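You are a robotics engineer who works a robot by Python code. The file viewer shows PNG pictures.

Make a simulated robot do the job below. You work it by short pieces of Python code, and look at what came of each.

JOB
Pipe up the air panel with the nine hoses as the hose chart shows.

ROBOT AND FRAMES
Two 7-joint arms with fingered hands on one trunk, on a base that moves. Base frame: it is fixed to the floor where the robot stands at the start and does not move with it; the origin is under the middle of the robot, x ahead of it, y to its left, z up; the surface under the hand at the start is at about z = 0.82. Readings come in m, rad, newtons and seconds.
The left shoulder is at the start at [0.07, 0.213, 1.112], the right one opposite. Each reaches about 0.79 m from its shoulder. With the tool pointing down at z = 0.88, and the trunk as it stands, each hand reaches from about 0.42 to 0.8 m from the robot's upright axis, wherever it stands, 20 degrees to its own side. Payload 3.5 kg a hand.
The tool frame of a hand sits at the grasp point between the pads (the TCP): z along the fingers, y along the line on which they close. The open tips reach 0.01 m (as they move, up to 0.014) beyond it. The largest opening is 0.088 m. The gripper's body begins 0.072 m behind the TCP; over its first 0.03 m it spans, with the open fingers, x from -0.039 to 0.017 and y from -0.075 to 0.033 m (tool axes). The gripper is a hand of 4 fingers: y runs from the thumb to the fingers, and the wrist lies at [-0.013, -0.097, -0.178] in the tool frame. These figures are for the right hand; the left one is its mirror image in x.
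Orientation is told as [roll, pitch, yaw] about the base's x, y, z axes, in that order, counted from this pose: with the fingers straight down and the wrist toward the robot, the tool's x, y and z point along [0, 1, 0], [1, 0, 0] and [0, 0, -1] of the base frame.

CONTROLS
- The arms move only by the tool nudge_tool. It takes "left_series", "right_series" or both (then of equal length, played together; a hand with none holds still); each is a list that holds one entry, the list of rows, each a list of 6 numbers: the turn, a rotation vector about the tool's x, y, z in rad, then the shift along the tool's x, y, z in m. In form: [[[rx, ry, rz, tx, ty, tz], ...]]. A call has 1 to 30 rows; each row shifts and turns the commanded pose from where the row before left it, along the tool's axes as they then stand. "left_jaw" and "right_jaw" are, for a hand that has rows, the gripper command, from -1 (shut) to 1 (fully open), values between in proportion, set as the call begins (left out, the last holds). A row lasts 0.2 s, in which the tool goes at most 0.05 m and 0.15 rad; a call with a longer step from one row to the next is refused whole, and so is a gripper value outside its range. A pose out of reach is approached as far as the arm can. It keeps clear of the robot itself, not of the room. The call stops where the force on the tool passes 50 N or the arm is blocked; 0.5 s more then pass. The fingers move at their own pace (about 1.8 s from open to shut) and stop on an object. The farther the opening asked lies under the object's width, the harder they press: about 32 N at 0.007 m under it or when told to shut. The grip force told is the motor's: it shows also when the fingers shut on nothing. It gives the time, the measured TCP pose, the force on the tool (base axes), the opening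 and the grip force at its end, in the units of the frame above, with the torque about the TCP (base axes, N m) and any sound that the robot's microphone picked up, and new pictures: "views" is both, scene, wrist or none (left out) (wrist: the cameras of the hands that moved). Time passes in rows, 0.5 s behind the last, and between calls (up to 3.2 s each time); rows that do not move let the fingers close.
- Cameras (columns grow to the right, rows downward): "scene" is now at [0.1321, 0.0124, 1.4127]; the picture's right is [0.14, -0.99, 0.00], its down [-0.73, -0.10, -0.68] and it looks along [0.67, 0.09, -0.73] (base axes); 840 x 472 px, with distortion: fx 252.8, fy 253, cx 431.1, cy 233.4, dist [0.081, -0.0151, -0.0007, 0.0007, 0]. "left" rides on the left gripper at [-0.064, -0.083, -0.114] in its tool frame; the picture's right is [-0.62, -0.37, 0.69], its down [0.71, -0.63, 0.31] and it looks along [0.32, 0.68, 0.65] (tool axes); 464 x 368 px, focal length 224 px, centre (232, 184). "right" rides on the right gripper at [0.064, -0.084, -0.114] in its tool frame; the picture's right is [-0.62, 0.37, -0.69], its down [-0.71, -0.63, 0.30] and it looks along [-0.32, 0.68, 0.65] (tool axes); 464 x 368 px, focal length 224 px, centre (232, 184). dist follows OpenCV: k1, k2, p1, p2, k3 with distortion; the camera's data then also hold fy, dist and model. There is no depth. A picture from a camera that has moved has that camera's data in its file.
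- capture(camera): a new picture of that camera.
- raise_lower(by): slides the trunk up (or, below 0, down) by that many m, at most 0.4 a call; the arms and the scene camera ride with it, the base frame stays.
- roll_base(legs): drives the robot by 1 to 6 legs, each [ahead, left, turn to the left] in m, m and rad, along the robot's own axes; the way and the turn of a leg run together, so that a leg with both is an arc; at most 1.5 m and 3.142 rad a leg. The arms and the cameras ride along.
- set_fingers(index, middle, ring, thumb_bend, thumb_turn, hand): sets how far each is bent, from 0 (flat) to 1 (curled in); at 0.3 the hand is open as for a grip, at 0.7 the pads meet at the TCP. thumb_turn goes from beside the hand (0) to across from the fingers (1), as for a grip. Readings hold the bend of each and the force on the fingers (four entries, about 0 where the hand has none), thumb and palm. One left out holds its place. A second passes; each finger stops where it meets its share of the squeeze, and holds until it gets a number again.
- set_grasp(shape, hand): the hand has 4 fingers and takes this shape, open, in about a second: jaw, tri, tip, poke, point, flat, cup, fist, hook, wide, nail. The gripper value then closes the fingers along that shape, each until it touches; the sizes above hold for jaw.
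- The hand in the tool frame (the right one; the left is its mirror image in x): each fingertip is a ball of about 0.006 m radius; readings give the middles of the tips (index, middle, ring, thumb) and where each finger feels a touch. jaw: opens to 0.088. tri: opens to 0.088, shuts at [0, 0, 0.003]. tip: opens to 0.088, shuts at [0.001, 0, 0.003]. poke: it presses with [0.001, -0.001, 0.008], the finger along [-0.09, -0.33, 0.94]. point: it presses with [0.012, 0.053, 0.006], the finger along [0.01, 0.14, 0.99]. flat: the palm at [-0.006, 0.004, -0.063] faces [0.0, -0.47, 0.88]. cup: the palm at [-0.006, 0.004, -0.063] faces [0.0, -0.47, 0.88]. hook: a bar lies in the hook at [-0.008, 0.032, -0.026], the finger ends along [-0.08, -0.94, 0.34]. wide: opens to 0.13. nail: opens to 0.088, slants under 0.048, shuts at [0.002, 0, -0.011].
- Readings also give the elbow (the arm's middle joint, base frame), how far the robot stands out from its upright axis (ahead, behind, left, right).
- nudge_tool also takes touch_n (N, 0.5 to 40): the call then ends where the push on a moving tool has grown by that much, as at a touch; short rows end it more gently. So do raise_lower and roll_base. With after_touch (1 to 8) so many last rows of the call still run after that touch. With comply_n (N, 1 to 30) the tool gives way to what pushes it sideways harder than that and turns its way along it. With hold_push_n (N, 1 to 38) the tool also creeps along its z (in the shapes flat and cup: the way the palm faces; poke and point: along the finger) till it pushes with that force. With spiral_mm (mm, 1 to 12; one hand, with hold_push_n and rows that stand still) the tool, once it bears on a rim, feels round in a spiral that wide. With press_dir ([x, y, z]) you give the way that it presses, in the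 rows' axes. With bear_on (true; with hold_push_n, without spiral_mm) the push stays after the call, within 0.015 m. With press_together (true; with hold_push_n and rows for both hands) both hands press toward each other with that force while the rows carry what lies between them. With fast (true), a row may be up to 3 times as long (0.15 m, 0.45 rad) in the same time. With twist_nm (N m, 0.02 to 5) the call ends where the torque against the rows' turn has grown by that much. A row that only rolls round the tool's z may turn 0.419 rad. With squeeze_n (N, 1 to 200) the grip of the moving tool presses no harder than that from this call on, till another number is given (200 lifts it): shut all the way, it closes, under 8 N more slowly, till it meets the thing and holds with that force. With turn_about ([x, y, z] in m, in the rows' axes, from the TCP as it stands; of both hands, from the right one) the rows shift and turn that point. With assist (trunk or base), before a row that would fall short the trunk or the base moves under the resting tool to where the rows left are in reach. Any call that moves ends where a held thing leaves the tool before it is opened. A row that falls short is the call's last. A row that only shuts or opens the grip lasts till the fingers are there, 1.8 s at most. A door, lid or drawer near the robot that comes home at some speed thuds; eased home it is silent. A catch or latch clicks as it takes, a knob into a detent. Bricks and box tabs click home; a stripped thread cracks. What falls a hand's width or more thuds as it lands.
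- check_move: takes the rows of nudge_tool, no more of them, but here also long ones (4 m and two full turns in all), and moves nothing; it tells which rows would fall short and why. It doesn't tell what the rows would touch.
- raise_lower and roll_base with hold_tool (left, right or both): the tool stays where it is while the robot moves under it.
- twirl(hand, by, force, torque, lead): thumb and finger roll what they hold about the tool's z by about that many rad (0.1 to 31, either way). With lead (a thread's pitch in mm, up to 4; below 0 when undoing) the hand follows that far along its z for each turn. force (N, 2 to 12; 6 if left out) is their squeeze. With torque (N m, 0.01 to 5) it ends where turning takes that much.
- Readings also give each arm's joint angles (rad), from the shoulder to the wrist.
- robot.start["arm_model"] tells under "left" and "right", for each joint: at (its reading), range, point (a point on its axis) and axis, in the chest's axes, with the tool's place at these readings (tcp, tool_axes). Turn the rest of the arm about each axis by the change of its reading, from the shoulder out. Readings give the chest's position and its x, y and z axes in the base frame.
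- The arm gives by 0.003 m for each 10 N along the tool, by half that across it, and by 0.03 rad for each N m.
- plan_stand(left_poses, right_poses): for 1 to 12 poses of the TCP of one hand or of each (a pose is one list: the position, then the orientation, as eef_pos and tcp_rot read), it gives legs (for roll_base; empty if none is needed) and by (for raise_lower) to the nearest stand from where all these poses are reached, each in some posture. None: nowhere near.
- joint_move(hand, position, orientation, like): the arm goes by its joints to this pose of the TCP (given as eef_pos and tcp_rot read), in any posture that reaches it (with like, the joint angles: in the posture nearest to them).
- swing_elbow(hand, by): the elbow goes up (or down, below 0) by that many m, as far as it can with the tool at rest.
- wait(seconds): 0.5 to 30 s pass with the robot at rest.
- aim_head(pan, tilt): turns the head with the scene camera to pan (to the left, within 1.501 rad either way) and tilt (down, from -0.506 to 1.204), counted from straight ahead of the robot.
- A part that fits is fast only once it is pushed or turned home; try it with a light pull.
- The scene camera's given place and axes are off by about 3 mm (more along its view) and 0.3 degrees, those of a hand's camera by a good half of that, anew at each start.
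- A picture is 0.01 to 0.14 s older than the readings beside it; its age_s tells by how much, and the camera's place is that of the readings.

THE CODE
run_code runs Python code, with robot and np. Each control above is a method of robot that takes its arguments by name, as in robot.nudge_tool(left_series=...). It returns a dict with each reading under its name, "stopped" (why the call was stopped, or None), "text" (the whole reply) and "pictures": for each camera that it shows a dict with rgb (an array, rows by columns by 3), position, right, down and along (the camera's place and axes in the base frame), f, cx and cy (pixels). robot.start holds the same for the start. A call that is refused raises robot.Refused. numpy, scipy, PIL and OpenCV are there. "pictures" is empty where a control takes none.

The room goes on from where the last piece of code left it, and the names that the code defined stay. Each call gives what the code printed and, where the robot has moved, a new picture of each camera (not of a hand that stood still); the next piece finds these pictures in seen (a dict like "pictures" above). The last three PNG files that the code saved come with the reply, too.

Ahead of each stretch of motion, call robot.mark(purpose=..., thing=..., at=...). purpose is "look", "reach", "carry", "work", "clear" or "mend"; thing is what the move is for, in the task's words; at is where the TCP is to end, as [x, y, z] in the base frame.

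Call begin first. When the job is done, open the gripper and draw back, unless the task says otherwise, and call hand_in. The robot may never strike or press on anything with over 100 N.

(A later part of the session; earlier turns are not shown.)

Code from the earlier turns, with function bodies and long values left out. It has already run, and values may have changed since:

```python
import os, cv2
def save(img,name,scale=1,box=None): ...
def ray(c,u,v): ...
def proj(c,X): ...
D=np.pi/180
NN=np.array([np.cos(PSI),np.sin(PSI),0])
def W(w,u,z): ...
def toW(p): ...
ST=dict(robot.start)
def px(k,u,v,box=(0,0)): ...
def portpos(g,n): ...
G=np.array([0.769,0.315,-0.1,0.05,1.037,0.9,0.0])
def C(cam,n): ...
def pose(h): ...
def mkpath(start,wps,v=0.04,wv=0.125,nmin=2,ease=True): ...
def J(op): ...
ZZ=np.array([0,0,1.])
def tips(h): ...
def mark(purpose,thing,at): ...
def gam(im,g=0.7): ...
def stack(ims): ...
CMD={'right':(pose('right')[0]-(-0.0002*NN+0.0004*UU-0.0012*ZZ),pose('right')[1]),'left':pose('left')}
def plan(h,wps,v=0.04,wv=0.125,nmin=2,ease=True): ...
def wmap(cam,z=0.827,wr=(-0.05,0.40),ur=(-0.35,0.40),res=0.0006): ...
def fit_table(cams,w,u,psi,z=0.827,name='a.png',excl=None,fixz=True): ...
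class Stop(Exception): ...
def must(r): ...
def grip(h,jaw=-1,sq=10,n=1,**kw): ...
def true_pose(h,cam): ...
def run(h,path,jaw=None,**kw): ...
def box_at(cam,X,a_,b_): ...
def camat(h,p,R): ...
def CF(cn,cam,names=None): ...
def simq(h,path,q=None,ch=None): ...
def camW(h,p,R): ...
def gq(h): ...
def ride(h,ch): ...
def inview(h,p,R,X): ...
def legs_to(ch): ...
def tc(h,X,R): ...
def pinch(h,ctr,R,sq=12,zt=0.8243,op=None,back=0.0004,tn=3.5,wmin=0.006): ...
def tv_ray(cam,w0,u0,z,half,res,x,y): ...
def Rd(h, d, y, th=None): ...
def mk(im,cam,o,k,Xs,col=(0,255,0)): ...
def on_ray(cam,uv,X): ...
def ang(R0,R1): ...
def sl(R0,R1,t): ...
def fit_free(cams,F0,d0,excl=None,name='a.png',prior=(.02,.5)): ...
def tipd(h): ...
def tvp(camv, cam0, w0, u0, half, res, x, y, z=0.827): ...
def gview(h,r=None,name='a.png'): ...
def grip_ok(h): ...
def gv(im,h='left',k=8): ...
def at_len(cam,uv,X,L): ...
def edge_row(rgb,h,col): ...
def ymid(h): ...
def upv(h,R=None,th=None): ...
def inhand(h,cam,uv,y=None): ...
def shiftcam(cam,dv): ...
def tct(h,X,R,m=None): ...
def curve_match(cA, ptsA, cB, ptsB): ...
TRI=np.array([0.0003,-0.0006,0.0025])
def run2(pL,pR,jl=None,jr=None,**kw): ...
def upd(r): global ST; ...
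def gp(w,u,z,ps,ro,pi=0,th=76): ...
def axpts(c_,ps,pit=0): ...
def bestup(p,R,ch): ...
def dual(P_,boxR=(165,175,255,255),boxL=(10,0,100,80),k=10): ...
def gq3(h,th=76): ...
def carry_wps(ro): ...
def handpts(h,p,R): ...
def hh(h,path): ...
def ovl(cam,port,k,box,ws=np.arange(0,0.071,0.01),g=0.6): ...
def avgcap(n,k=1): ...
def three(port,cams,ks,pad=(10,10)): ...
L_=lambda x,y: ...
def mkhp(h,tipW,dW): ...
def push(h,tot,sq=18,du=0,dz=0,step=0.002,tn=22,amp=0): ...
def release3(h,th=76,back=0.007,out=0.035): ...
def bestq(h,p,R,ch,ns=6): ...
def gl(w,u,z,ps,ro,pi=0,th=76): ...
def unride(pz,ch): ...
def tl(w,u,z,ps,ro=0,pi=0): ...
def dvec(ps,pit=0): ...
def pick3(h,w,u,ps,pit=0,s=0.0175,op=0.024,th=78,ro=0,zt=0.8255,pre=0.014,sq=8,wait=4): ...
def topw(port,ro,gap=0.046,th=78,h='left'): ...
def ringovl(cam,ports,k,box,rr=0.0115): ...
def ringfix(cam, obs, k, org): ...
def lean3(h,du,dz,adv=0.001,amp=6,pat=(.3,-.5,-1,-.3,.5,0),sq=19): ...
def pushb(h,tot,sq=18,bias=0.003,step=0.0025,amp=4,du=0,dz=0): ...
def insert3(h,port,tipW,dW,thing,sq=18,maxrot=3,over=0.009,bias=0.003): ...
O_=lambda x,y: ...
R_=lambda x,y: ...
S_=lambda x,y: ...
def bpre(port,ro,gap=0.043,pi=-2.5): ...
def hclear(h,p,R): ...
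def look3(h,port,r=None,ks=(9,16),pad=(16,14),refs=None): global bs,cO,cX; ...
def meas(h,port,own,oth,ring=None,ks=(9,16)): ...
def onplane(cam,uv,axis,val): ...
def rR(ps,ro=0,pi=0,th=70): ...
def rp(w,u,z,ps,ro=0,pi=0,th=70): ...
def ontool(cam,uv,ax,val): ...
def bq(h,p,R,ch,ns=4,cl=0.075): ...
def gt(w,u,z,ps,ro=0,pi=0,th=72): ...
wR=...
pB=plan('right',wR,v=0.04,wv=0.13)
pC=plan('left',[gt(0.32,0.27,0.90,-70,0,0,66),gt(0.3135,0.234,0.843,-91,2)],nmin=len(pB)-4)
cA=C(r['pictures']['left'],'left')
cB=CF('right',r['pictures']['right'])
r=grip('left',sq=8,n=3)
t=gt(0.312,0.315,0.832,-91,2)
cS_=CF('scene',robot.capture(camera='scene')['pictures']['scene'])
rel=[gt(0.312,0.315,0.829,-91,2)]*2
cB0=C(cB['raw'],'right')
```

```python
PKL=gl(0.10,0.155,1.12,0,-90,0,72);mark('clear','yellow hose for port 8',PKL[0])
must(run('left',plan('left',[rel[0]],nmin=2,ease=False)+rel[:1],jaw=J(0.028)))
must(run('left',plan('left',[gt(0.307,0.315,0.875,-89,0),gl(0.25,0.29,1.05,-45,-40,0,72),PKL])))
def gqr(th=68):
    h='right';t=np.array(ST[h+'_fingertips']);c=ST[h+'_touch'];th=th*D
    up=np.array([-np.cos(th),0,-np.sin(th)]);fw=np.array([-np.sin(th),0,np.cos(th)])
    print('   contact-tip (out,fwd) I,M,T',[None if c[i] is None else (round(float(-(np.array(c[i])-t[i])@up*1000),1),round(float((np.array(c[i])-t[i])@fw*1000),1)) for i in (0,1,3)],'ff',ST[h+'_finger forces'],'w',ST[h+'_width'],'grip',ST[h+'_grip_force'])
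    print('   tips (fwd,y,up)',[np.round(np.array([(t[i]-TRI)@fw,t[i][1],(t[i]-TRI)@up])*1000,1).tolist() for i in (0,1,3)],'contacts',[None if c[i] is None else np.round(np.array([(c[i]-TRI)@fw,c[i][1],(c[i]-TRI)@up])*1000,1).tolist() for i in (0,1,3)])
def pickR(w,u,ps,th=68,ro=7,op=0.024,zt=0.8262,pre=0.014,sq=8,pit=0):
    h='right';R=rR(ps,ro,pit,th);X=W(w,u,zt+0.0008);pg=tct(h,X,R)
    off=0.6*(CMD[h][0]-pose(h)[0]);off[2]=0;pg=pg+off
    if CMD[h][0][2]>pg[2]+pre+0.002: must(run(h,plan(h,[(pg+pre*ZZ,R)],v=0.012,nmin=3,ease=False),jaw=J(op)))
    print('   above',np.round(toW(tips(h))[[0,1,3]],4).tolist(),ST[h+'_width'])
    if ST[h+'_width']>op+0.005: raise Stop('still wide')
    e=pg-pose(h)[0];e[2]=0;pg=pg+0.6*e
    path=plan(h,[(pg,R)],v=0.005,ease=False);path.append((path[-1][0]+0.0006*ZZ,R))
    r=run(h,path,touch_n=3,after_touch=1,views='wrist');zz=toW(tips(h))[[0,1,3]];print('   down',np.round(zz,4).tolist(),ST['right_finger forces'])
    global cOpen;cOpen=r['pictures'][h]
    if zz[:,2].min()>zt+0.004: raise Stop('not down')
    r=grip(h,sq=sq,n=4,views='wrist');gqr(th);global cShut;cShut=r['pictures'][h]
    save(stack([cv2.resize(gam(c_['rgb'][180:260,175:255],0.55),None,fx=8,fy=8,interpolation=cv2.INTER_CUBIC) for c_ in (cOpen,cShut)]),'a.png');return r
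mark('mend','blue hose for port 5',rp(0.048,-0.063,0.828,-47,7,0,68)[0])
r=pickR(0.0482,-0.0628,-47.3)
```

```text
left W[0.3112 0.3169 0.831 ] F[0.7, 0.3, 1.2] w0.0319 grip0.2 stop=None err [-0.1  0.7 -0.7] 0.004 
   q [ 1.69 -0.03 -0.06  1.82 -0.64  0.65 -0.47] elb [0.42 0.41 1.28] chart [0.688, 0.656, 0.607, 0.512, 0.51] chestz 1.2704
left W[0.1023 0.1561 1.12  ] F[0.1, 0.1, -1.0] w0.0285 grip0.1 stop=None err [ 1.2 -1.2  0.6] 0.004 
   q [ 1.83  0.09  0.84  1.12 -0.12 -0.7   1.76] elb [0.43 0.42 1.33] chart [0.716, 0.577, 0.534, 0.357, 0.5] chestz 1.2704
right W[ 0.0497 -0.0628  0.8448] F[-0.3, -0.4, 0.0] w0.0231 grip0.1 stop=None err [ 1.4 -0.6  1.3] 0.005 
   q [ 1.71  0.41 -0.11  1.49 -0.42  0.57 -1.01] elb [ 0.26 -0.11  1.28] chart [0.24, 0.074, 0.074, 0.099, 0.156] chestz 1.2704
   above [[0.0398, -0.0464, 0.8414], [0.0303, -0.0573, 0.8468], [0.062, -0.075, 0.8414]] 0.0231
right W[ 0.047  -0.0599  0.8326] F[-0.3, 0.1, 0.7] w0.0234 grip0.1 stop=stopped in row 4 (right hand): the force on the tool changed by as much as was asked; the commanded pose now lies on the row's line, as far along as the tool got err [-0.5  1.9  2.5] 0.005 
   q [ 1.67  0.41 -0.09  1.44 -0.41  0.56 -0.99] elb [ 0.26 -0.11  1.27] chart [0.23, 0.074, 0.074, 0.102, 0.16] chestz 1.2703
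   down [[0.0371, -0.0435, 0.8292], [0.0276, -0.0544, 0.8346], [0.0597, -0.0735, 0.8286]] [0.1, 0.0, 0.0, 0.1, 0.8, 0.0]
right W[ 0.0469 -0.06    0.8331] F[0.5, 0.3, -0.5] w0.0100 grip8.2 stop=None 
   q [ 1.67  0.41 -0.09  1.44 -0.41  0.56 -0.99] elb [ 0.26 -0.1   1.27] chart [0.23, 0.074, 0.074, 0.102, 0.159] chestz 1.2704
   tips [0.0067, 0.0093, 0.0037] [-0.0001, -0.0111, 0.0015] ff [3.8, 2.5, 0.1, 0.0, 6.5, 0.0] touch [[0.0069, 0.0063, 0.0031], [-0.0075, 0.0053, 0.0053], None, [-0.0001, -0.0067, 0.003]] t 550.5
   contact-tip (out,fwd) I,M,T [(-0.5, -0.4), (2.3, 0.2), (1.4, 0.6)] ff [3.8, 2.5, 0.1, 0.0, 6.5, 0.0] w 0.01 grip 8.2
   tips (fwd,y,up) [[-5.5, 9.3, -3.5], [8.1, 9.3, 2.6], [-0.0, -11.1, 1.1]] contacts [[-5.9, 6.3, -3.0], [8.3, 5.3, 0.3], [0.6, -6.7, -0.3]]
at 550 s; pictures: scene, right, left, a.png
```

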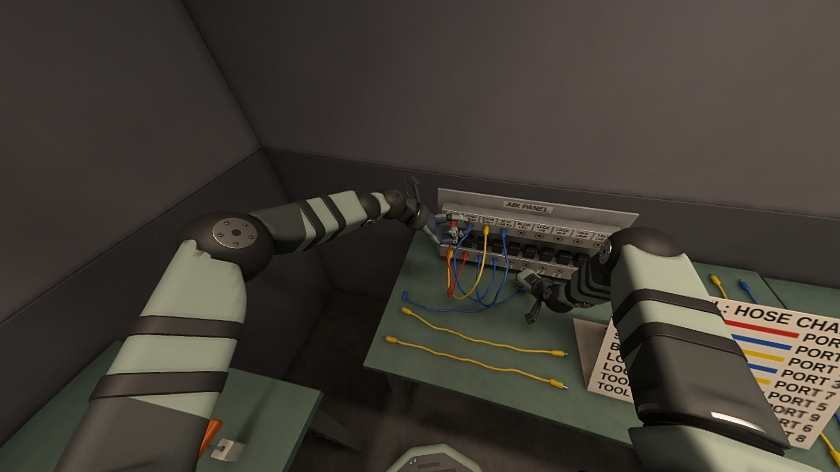

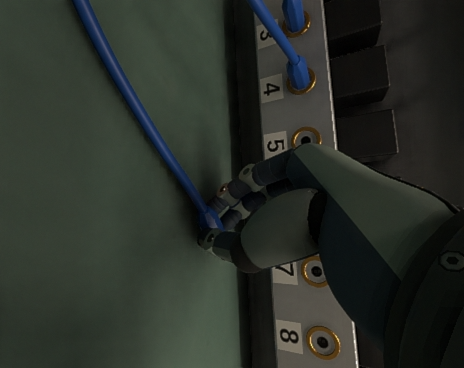

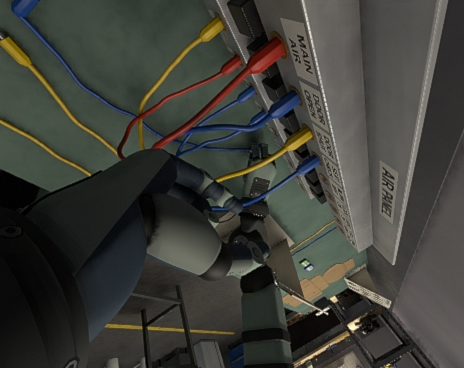

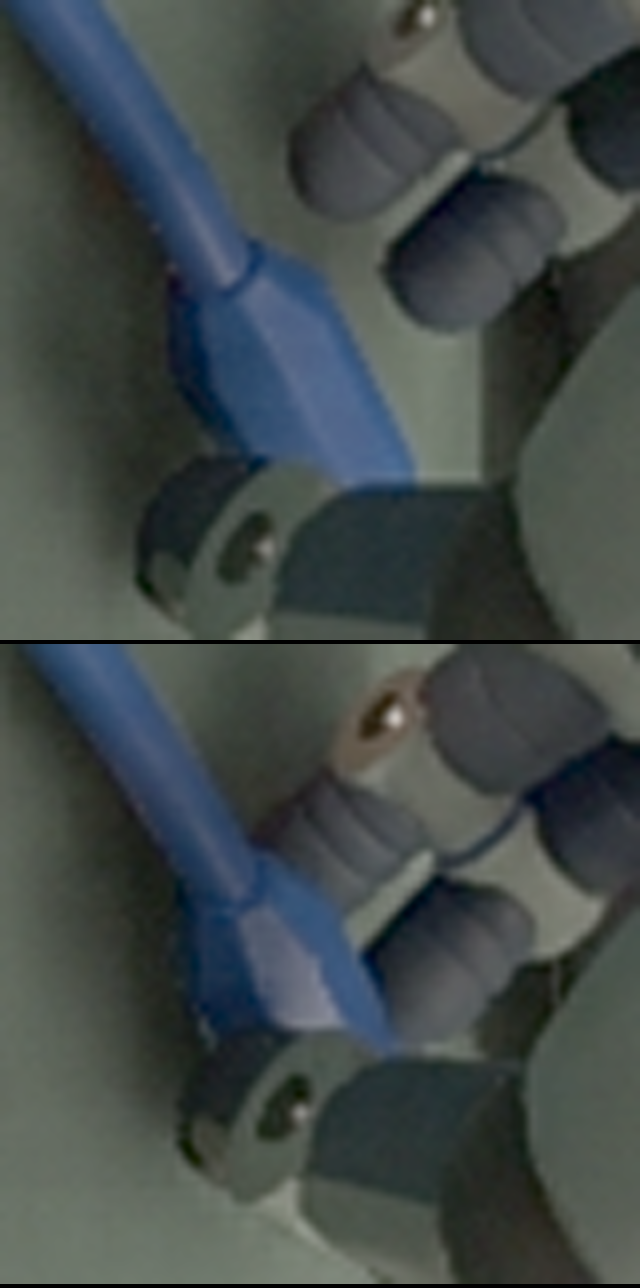

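```python
h='right';p0,R0_=CMD[h]
must(run(h,[(p0,R0_)]*2,jaw=J(0.0165)));print(np.round(toW(tips(h))[[0,1,3]],4).tolist(),ST['right_finger forces'])
R1=rR(-47.3,8,0,68);X=pose(h)[0]+pose(h)[1]@TRI;off=CMD[h][0]-pose(h)[0]
path=[(tct(h,X-dz*ZZ,R1)+off,R1) for dz in (0.0012,0.0024,0.0034,0.004)]
r=run(h,path,touch_n=4);print(np.round(toW(tips(h))[[0,1,3]],4).tolist(),ST['right_finger forces'])
r=grip(h,sq=8,n=3,views='wrist');gqr();cShut=r['pictures'][h]
save(cv2.resize(gam(cShut['rgb'][180:260,175:255],0.5),None,fx=10,fy=10,interpolation=cv2.INTER_CUBIC),'a.png');print(np.round(toW(tips(h))[[0,1,3]],4).tolist())
```

```text
right W[ 0.0469 -0.0599  0.8331] F[-0.4, -0.1, 0.3] w0.0165 grip0.1 stop=None err [-0.1  0.   0.5] 0.000 
   q [ 1.67  0.41 -0.09  1.44 -0.41  0.56 -0.99] elb [ 0.26 -0.1   1.27] chart [0.23, 0.074, 0.074, 0.102, 0.16] chestz 1.2704
[[0.0386, -0.0467, 0.8277], [0.0316, -0.0565, 0.8346], [0.0569, -0.0703, 0.8299]] [0.0, 0.0, 0.1, 0.1, 0.0, 0.0]
right W[ 0.0473 -0.0597  0.8326] F[-0.2, 0.2, 1.2] w0.0174 grip0.0 stop=stopped in row 2 (right hand): the force on the tool changed by as much as was asked; the commanded pose now lies on the row's line, as far along as the tool got err [0.3 0.3 3.9] 0.005 
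   q [ 1.66  0.42 -0.1   1.44 -0.44  0.57 -1.  ] elb [ 0.27 -0.11  1.26] chart [0.227, 0.07, 0.07, 0.099, 0.159] chestz 1.2703
[[0.039, -0.0464, 0.8275], [0.0321, -0.0563, 0.8343], [0.0574, -0.07, 0.8292]] [0.1, 0.1, 0.0, 0.0, 0.8, 0.1]
right W[ 0.0475 -0.0601  0.8325] F[0.0, -0.4, 0.5] w0.0095 grip8.0 stop=None 
   q [ 1.66  0.42 -0.1   1.44 -0.44  0.57 -1.  ] elb [ 0.26 -0.11  1.26] chart [0.227, 0.07, 0.07, 0.099, 0.159] chestz 1.2703
   tips [0.0081, 0.0093, 0.0029] [0.0001, -0.0123, 0.0024] ff [4.6, 2.9, 0.1, 0.1, 7.7, 0.0] touch [[0.0077, 0.0045, 0.003], [-0.006, 0.0047, 0.0052], None, [0.0009, -0.0082, 0.0037]] t 554.3
   contact-tip (out,fwd) I,M,T [(-0.1, 0.4), (2.7, -0.2), (1.5, -0.3)] ff [4.6, 2.9, 0.1, 0.1, 7.7, 0.0] w 0.0095 grip 8.0
   tips (fwd,y,up) [[-7.1, 9.3, -3.3], [7.1, 9.4, 2.5], [0.1, -12.3, 0.2]] contacts [[-6.7, 4.5, -3.2], [6.9, 4.7, -0.1], [-0.1, -8.2, -1.3]]
[[0.0444, -0.0486, 0.8281], [0.0354, -0.0595, 0.8339], [0.0557, -0.0687, 0.8285]]
at 554 s; pictures: scene, a.png
```

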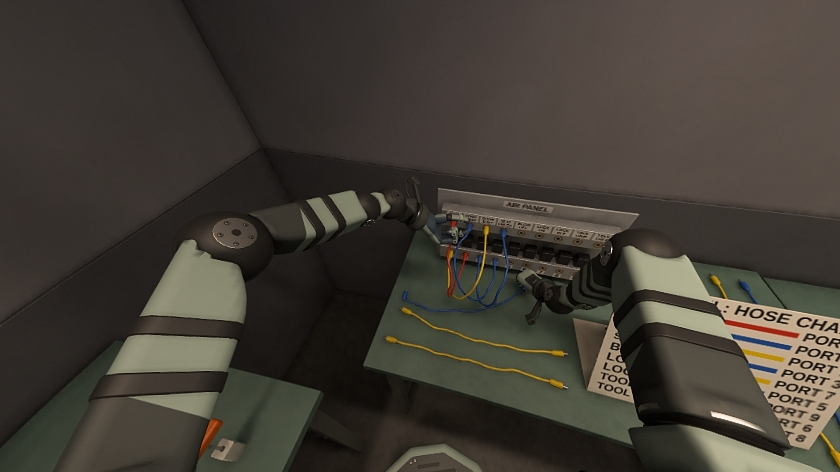

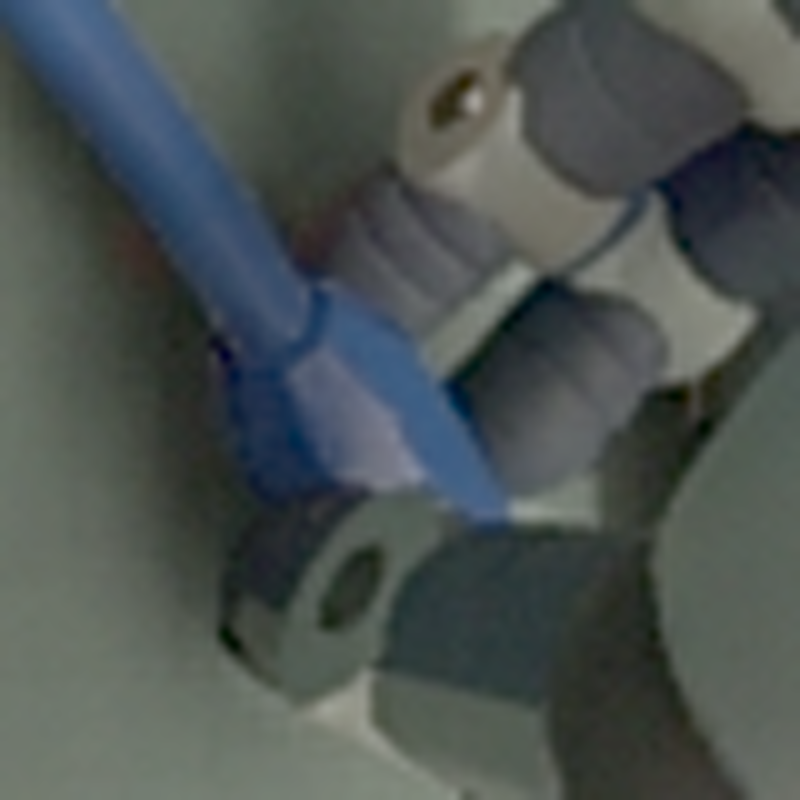

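```python
def hand_uvw(X,th=68):
    th=th*D;up=np.array([-np.cos(th),0,-np.sin(th)]);fw=np.array([-np.sin(th),0,np.cos(th)]);return np.array([(X-TRI)@fw,X[1],(X-TRI)@up])*1000
def inh(cam,uv,y):
    c_=C(cam,'right');p,R=pose('right');d=ray(c_,*uv);d=d[1] if isinstance(d,tuple) else d;o=R.T@(c_['position']-p);dl=R.T@d;return o+dl*(y-o[1])/dl[1]
print('joint',hand_uvw(inh(cShut,px(10,272,325,(175,180)),-0.0018)))
p0,R0_=CMD[h];mark('carry','blue hose for port 5',rp(0.05,0,0.8884,0,-10,0,68)[0])
r=run(h,[(p0+dz*ZZ,R0_) for dz in (0.002,0.005,0.008,0.008)],views='wrist');gqr();c1=r['pictures'][h]
c2=robot.capture(camera='right');upd(c2) if 'right_touch' in c2 else None;gqr();print(c2['text'][:200])
save(np.hstack([cv2.resize(gam(c_['rgb'][190:245,185:240],0.5),None,fx=8,fy=8,interpolation=cv2.INTER_CUBIC) for c_ in (cShut,c1,c2['pictures'][h])]),'a.png')
```

```text
joint [-12.1885  -1.8     -5.4787]
right W[ 0.0478 -0.061   0.839 ] F[-0.1, 0.7, 0.0] w0.0083 grip8.1 stop=None err [ 0.5 -1.4 -1.6] 0.003 
   q [ 1.69  0.42 -0.11  1.47 -0.44  0.57 -1.  ] elb [ 0.27 -0.11  1.27] chart [0.233, 0.07, 0.07, 0.097, 0.157] chestz 1.2704
   contact-tip (out,fwd) I,M,T [(-1.3, 0.6), (2.7, 0.9), (-0.1, 0.4)] ff [4.5, 2.3, 0.0, 0.0, 7.0, 0.1] w 0.0083 grip 8.1
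   tips (fwd,y,up) [[-6.6, 8.6, -4.5], [7.4, 8.0, 2.3], [0.1, -12.3, 0.2]] contacts [[-6.0, 5.3, -3.2], [8.2, 5.2, -0.3], [0.6, -8.3, 0.2]]
   contact-tip (out,fwd) I,M,T [(-1.3, 0.6), (2.7, 0.9), (-0.1, 0.4)] ff [4.5, 2.3, 0.0, 0.0, 7.0, 0.1] w 0.0083 grip 8.1
   tips (fwd,y,up) [[-6.6, 8.6, -4.5], [7.4, 8.0, 2.3], [0.1, -12.3, 0.2]] contacts [[-6.0, 5.3, -3.2], [8.2, 5.2, -0.3], [0.6, -8.3, 0.2]]
taken
at 555 s; pictures: scene, right, a.png
```

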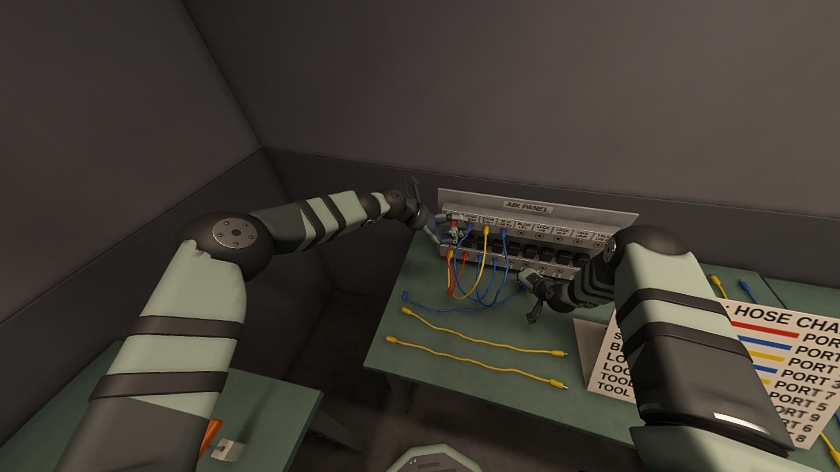

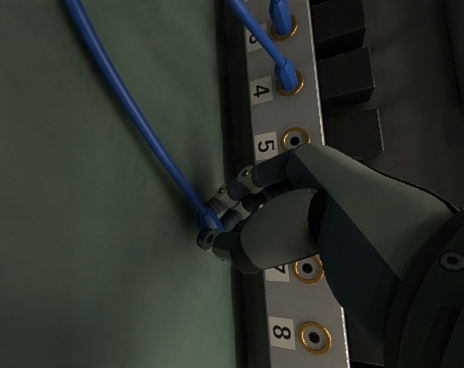

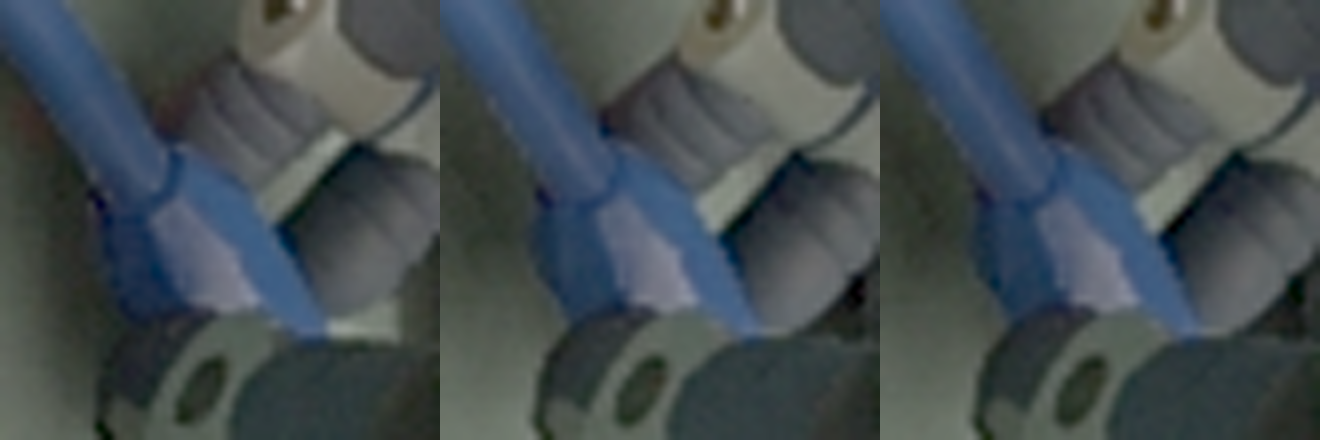

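```python
wps=[rp(0.056,-0.052,0.862,-40,5,0,68),rp(0.058,-0.025,0.885,-18,0,0,68),rp(0.052,0.0015,0.8915,0,-5,1,68)]
path=plan(h,wps,v=0.022,wv=0.11);print(len(path),simq(h,path),min(hh(h,path)))
r=run(h,path,views='wrist');must(r);gqr()
cO=CF('right',r['pictures'][h]);cX=CF('left',robot.capture(camera='left')['pictures']['left'])
save(gam(cO['rgb'],0.6),'a.png',2.5);b=box_at(cX,np.array([portpos(G,'P5'),portpos(G,'P5')-0.07*NN]),14,16);print(b);save(ovl(cX,'P5',16,b),'b.png')
save(np.hstack([cv2.resize(gam(c_['rgb'][190:245,185:240],0.5),None,fx=10,fy=10,interpolation=cv2.INTER_CUBIC) for c_ in (c1,cO)]),'c.png')
```

```text
10 (array([ 1.7834,  0.254 , -0.3392,  1.2962, -0.8112, -0.0014, -1.4414]), 0.65, 0.07, 0.0) 0.153
right W[0.0544 0.002  0.8944] F[0.2, 0.4, 0.1] w0.0083 grip7.7 stop=None err [ 1.7 -0.3  0.5] 0.005 
   q [ 1.79  0.25 -0.36  1.31 -0.83  0.01 -1.45] elb [ 0.27 -0.07  1.31] chart [0.276, 0.09, 0.09, 0.123, 0.129] chestz 1.2703
   contact-tip (out,fwd) I,M,T [(-1.7, 0.3), (1.5, 1.1), (1.1, -0.8)] ff [4.6, 2.1, 0.1, 0.0, 6.8, 0.0] w 0.0083 grip 7.7
   tips (fwd,y,up) [[-6.6, 8.6, -4.5], [7.4, 8.0, 2.3], [0.1, -12.3, 0.2]] contacts [[-6.3, 4.4, -2.8], [8.5, 6.3, 0.8], [-0.6, -7.5, -0.9]]
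  refs ['P6'] camfix right [-0.5  0.7 -0.5 -1.3 -0.7  0.3] [-0.04  0.06]
  refs [] 
(229, 114, 288, 169)
at 558 s; pictures: scene, right, a.png, b.png, c.png
```

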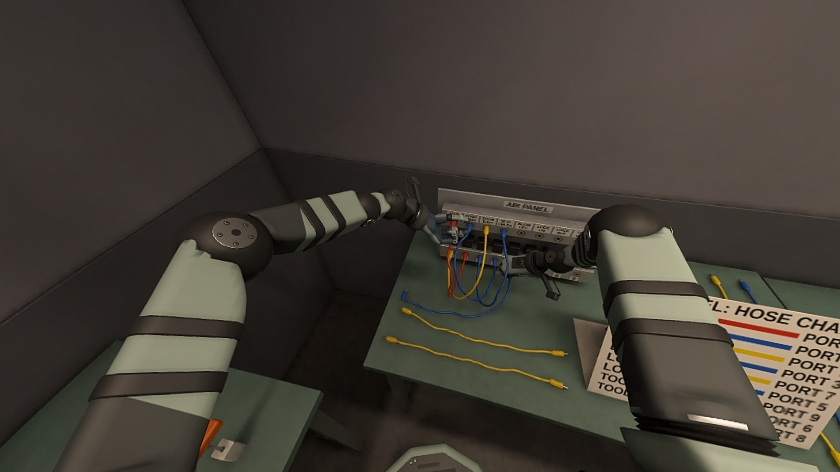

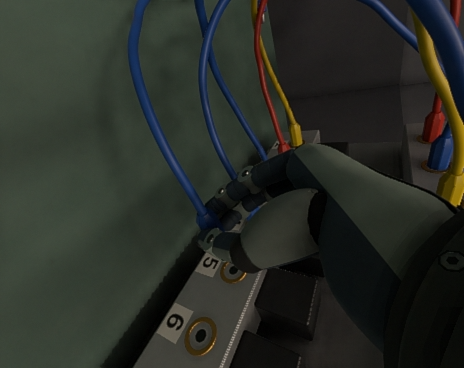

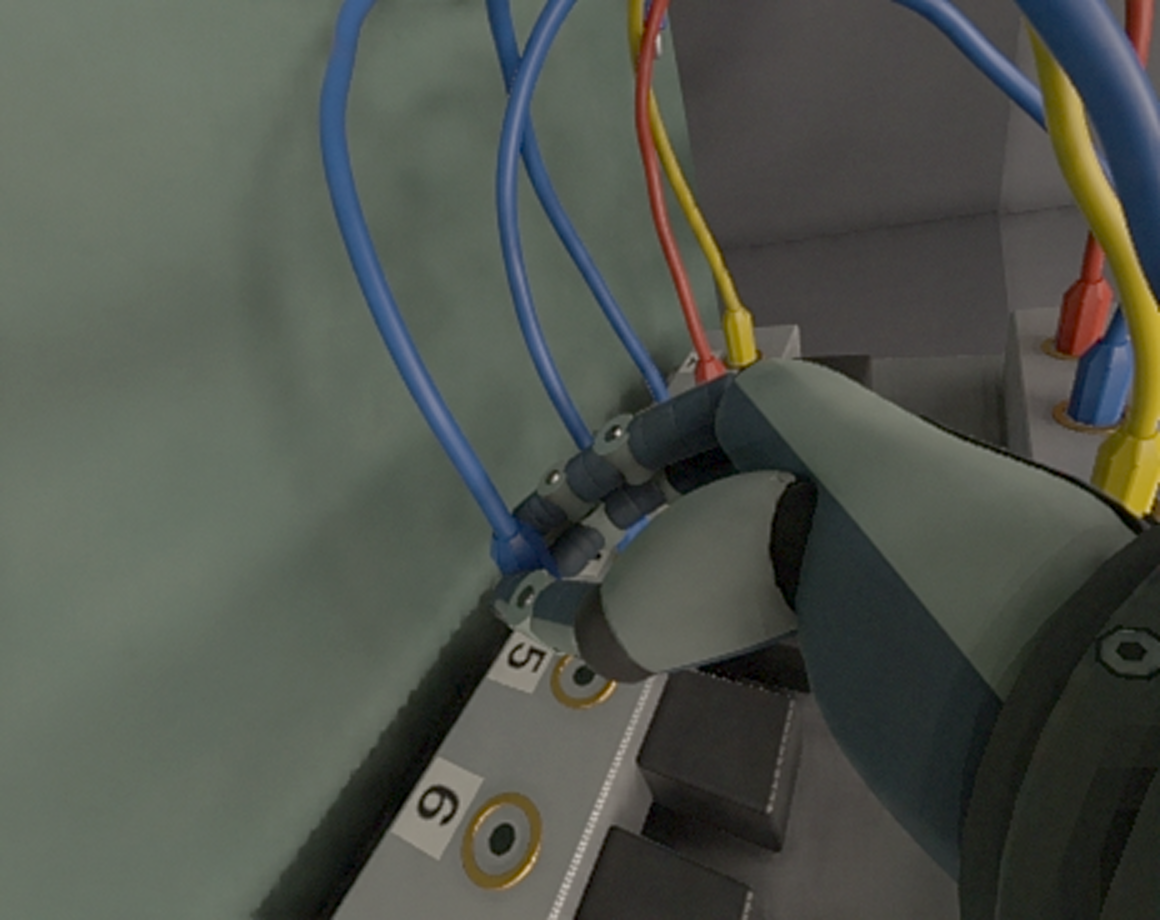

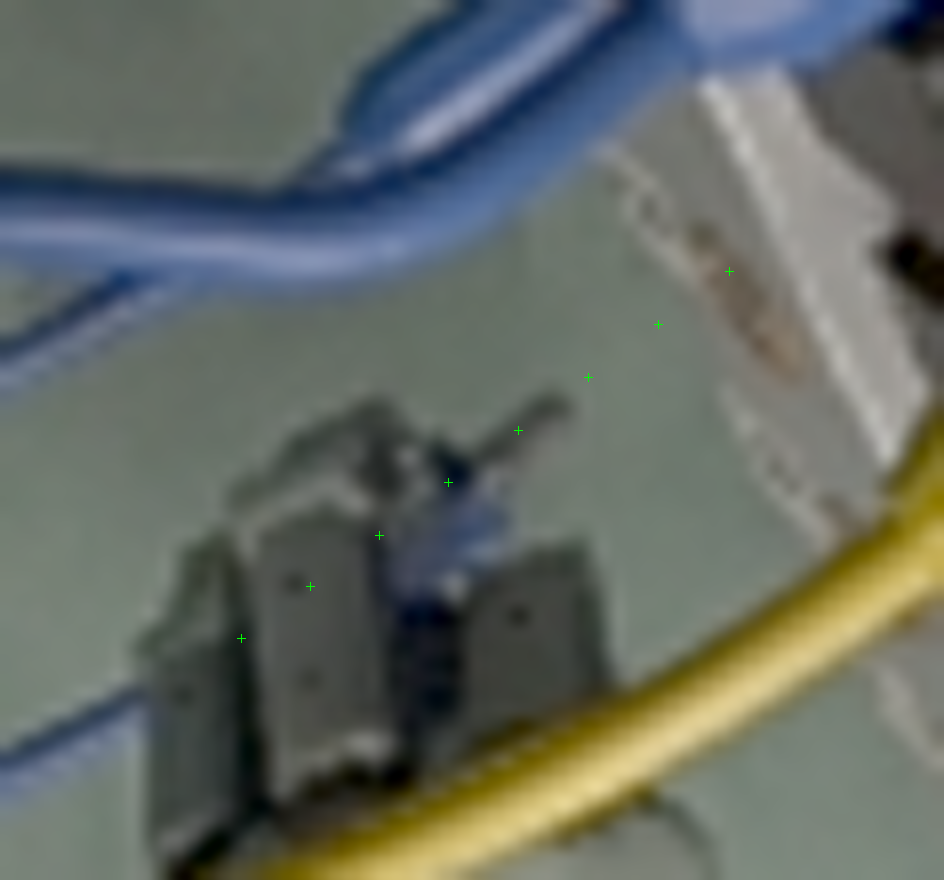

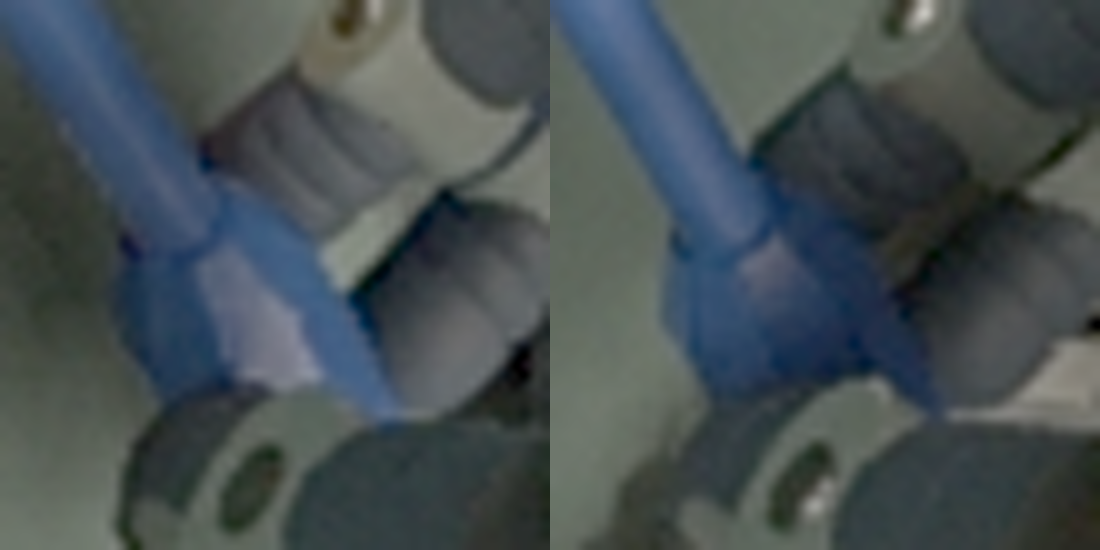

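```python
def ringc(cam,port,w_=0.0):
    # subpixel centre of the dark hole of a port seen from the front
    u,v=proj(cam,np.array([portpos(G,port)]))[0];k=8;r_=9;x0,y0=int(u)-r_,int(v)-r_
    im=cv2.resize(cam['rgb'][y0:y0+2*r_+1,x0:x0+2*r_+1].astype(np.float32).mean(2),None,fx=k,fy=k,interpolation=cv2.INTER_CUBIC)
    c0=np.array([(u-x0+.5)*k-.5,(v-y0+.5)*k-.5]);yy,xx=np.mgrid[:im.shape[0],:im.shape[1]];near=np.hypot(xx-c0[0],yy-c0[1])<6*k
    sm=cv2.GaussianBlur(im,(0,0),k*0.8);i=np.argmin(np.where(np.hypot(xx-c0[0],yy-c0[1])<4*k,sm,1e9));cy,cx=np.unravel_index(i,im.shape)
    th_=(sm[cy,cx]+np.percentile(im[near],70))/2;n,lab=cv2.connectedComponents((im<th_).astype(np.uint8));m=lab==lab[cy,cx]
    return np.array(px(k,xx[m].mean(),yy[m].mean(),(x0,y0))),m.sum()/k/k
c0=C(cO['raw'],'right')
for n in ('P5','P6'):
    uv,a_=ringc(c0,n);print(n,uv,a_,'pred',proj(c0,np.array([portpos(G,n)]))[0],'on face',onplane(c0,uv,0,0.0),toW(portpos(G,n)))
c2=ringfix(cX,{'P5':((697,232),(800,378))},16,b[:2])
p,R=pose('right');pt,Rt=true_pose('right',cO);print('true-reading',toW(pt)-toW(p))
def on_hand_y(cam,uv,y,pR):
    d=ray(cam,*uv);d=d[1] if isinstance(d,tuple) else d;o=pR[1].T@(cam['position']-pR[0]);dl=pR[1].T@d;X=o+dl*(y-o[1])/dl[1];return X,pR[0]+pR[1]@X
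for y in (-0.002,0,0.0015):
    for uv in [(566,402),(478,453)]:
        X,Xw=on_hand_y(c2,px(16,*uv,b[:2]),y,(pt,Rt));print(y,np.round(hand_uvw(X),1),toW(Xw))
X,Xw=on_hand_y(cO,px(10,718-550,220,(185,190)),-0.0018,(pt,Rt));print('joint',hand_uvw(X),toW(Xw))
im=cv2.resize(gam(cO['rgb'][190:300,185:260],0.5),None,fx=9,fy=9,interpolation=cv2.INTER_CUBIC);save(mk(im,cO,(185,190),9,[portpos(G,'P5')-w*NN for w in (0,0.021,0.035,0.047,0.059,0.0655)]+list(tips('right')[[0,1,3]]-p+pt)),'a.png')
```

```text
P5 [235.4383 267.2976] 109.515625 pred [232.5844 271.1966] on face [0.     0.0039 0.8892] [-0.     -0.      0.8884]
P6 [200.3714 335.2465] 90.453125 pred [199.2659 337.1749] on face [ 0.     -0.0487  0.8885] [-0.     -0.05    0.8884]
shift W [-0.5  3.3 -2.9] [-0.1 -0.1]
true-reading [-0.0002 -0.0012 -0.0001]
-0.002 [ 31.   -2.  -12.1] [ 0.0223 -0.0023  0.8805]
-0.002 [ 19.4  -2.  -14.3] [ 0.0339 -0.0025  0.8781]
0 [30.7  0.  -9.5] [ 0.0227 -0.0001  0.8829]
0 [ 19.1   0.  -11.7] [ 0.0342 -0.0003  0.8806]
0.0015 [30.4  1.5 -7.5] [0.023  0.0016 0.8848]
0.0015 [18.9  1.5 -9.7] [0.0345 0.0014 0.8824]
joint [-14.5626  -1.8     -3.1191] [ 0.068  -0.0014  0.8886]
at 558 s; pictures: a.png
```

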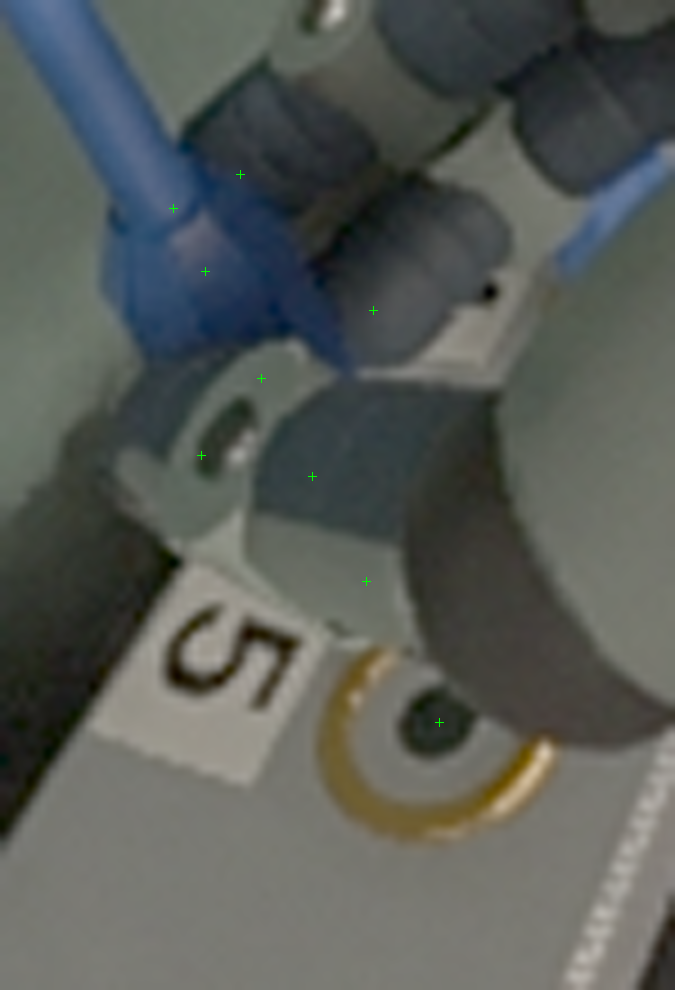

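```python
def chroma(cam,box,k,kind):
    a_=cam['rgb'][box[1]:box[3],box[0]:box[2]].astype(np.float32)+2
    if kind=='blue': m=np.log(a_[...,2]/a_[...,0])
    elif kind=='yellow': m=np.log((a_[...,0]+a_[...,1])/2/a_[...,2])
    else: m=np.log((a_[...,0]+a_[...,2])/2/a_[...,1])
    m=cv2.resize(m,None,fx=k,fy=k,interpolation=cv2.INTER_CUBIC);lo,hi=np.percentile(m,[2,98]);return np.repeat(np.clip((m-lo)/(hi-lo)*255,0,255).astype(np.uint8)[...,None],3,2).copy()
def cyl(im,cam,box,k,P0,d,ss,rad,col=(255,0,0)):
    # silhouette lines of a round body about the axis P0+s*d
    for sg in (-1,1):
        pts=[]
        for s_,r_ in zip(ss,rad):
            X=P0+s_*d;v=X-cam['position'];n=np.cross(d,v);n/=np.linalg.norm(n);uv=proj(cam,np.array([X+sg*r_*n]))[0];pts.append(((uv-box[:2]+.5)*k-.5))
        cv2.polylines(im,[np.round(pts).astype(np.int32)],False,col,1)
    return im
bo=(190,200,232,242);P0=portpos(G,'P5')-0.0225*NN
ims=[cyl(x,cO,np.array(bo),20,P0,NN,[-0.0445,-0.038,-0.014],[0.004,0.0073,0.0073]) for x in (chroma(cO,bo,20,'blue'),cv2.resize(gam(cO['rgb'][bo[1]:bo[3],bo[0]:bo[2]],0.45),None,fx=20,fy=20,interpolation=cv2.INTER_CUBIC))]
save(np.hstack(ims),'a.png')
bx=(250,124,284,156)
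ims=[cyl(x,c2,np.array(bx),24,P0,NN,[-0.024,-0.014,-0.014,0,0.0225],[0.0073,0.0073,0.003,0.003,0.003]) for x in (chroma(cX,bx,24,'gray'),cv2.resize(gam(cX['rgb'][bx[1]:bx[3],bx[0]:bx[2]],0.7),None,fx=24,fy=24,interpolation=cv2.INTER_CUBIC))]
save(np.hstack(ims),'b.png')
```

```text
at 558 s; pictures: a.png, b.png
```

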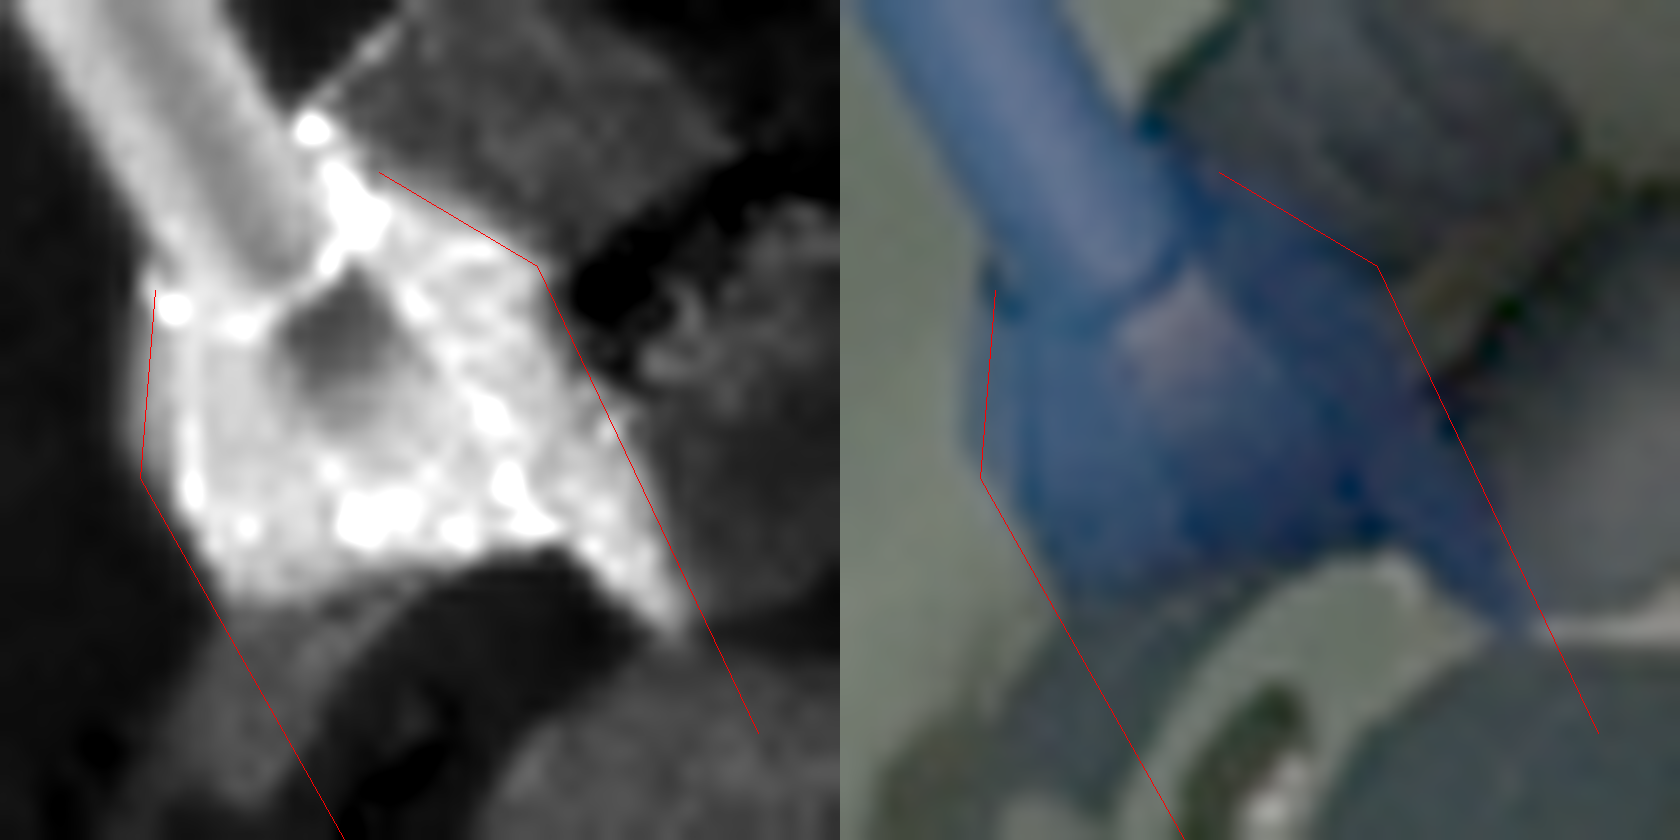

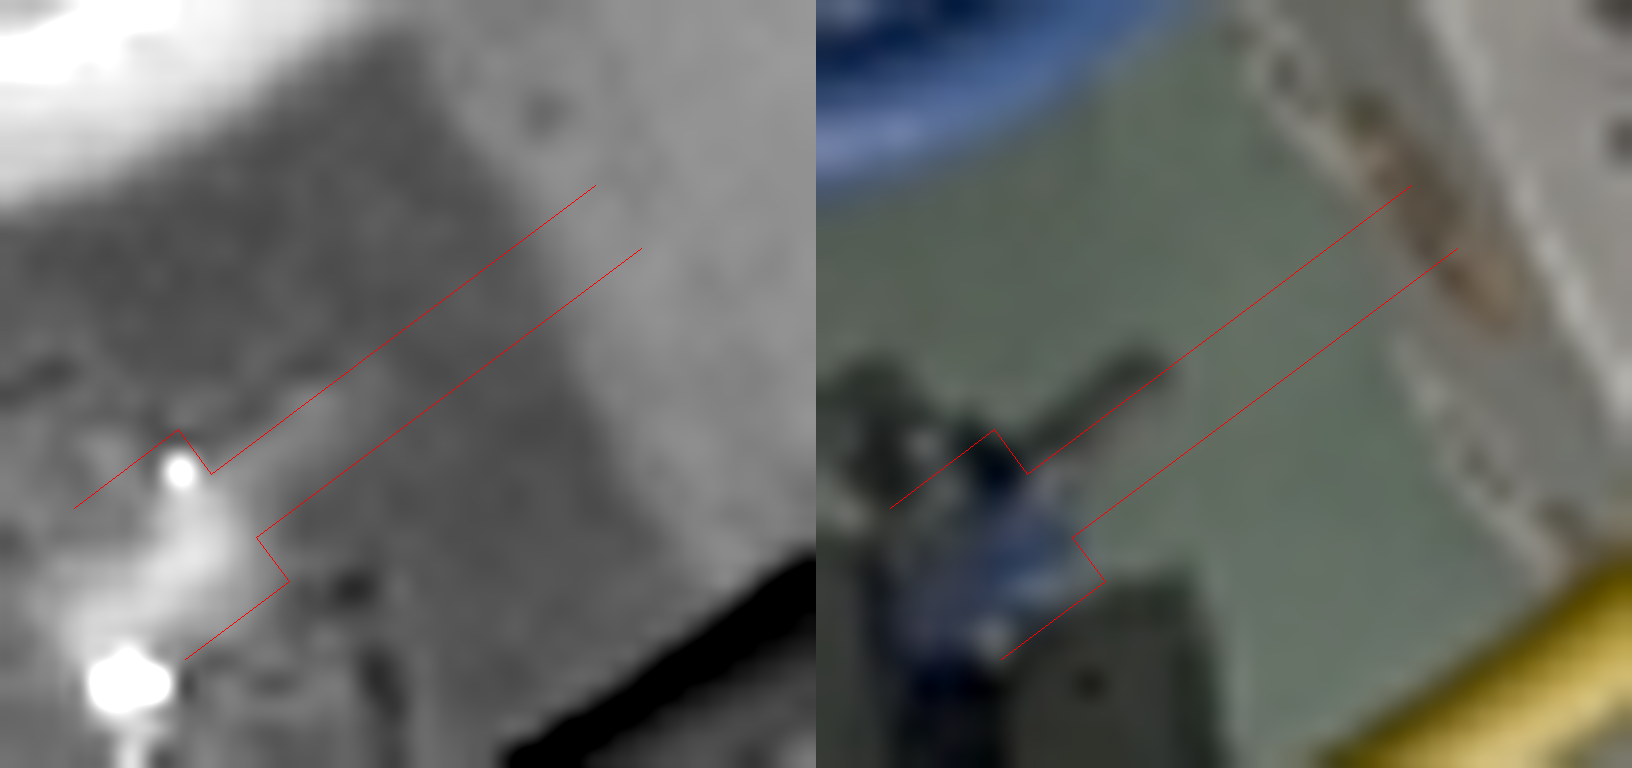

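```python
mark('carry','blue hose for port 5',pose('right')[0]+0.027*NN)
hp,ok=insert3('right','P5',(0.0225,0.0013,0.8869),(-1,0.04,-0.03),'blue hose for port 5');gqr();print(ok,np.round(hand_uvw(hp['T']),1))
cO=CF('right',robot.capture(camera='right')['pictures']['right']);cX=C(robot.capture(camera='left')['pictures']['left'],'left')
def ownv(cam,port,gap,bo=(180,190,250,260),k=12):
    P0=portpos(G,port)-gap*NN
    return cyl(cv2.resize(gam(cam['rgb'][bo[1]:bo[3],bo[0]:bo[2]],0.45),None,fx=k,fy=k,interpolation=cv2.INTER_CUBIC),cam,np.array(bo),k,P0,NN,[-0.0445,-0.038,-0.014],[0.004,0.0073,0.0073])
save(ownv(cO,'P5',-0.014),'a.png');save(ovl(cX,'P5',16,b),'b.png')
```

```text
T [-0.0264 -0.0002  0.0194] d [-0.909  0.04   0.415]
right W[0.0265 0.0018 0.8962] F[-1.9, 0.9, 0.1] w0.0077 grip7.7 stop=None err [-0.9 -0.3  1.4] 0.010 
   q [ 1.75  0.27 -0.33  1.2  -0.8  -0.   -1.39] elb [ 0.27 -0.07  1.3 ] chart [0.266, 0.094, 0.094, 0.131, 0.14] chestz 1.2704
   gq3 (out,fwd) [(-1.5, 0.2), (1.1, 1.1), (0.2, -0.3)] ff [5.2, 1.9, 0.0, 0.1, 7.5, 0.0] tips [[6.7, 9.5, 3.7], [-7.4, 8.0, 3.1], [0.1, -12.3, 2.4]] w 0.0077 grip 7.7
tip now [-0.0056 -0.      0.8897]
right W[ 0.0138 -0.0005  0.8954] F[-12.4, 3.1, 0.9] w0.0074 grip17.9 stop=None err [4.1 0.5 0.6] 0.008 
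   q [ 1.71  0.29 -0.31  1.08 -0.79 -0.07 -1.34] elb [ 0.26 -0.08  1.28] chart [0.255, 0.097, 0.097, 0.137, 0.145] chestz 1.2698
   >> heard: snap
   extra: ['heard: snap']
F w,u,z [12.6596  1.7618  0.9   ]
   gq3 (out,fwd) [(-0.5, -0.6), (3.5, 3.4), (-0.2, 0.3)] ff [11.9, 8.2, 0.0, 0.0, 17.3, 0.0] tips [[5.3, 8.2, 3.6], [-6.5, 8.3, 2.9], [1.6, -11.0, 2.0]] w 0.0074 grip 17.9
tip now [-0.0182 -0.0023  0.8887]
   contact-tip (out,fwd) I,M,T [(-0.7, 0.2), (4.8, -0.9), (0.0, -0.3)] ff [11.9, 8.2, 0.0, 0.0, 17.3, 0.0] w 0.0074 grip 17.9
   tips (fwd,y,up) [[-4.2, 8.2, -2.9], [6.5, 8.3, 2.2], [-1.4, -11.0, -0.0]] contacts [[-4.0, 6.4, -2.1], [5.6, 6.6, -2.6], [-1.7, -7.4, -0.0]]
True [31.1 -0.2 -5.7]
  refs ['P6'] camfix right [-0.1  0.6 -0.4 -0.9 -0.2 -0.1] [-0.01  0.05]
at 562 s; pictures: scene, right, left, a.png, b.png
```

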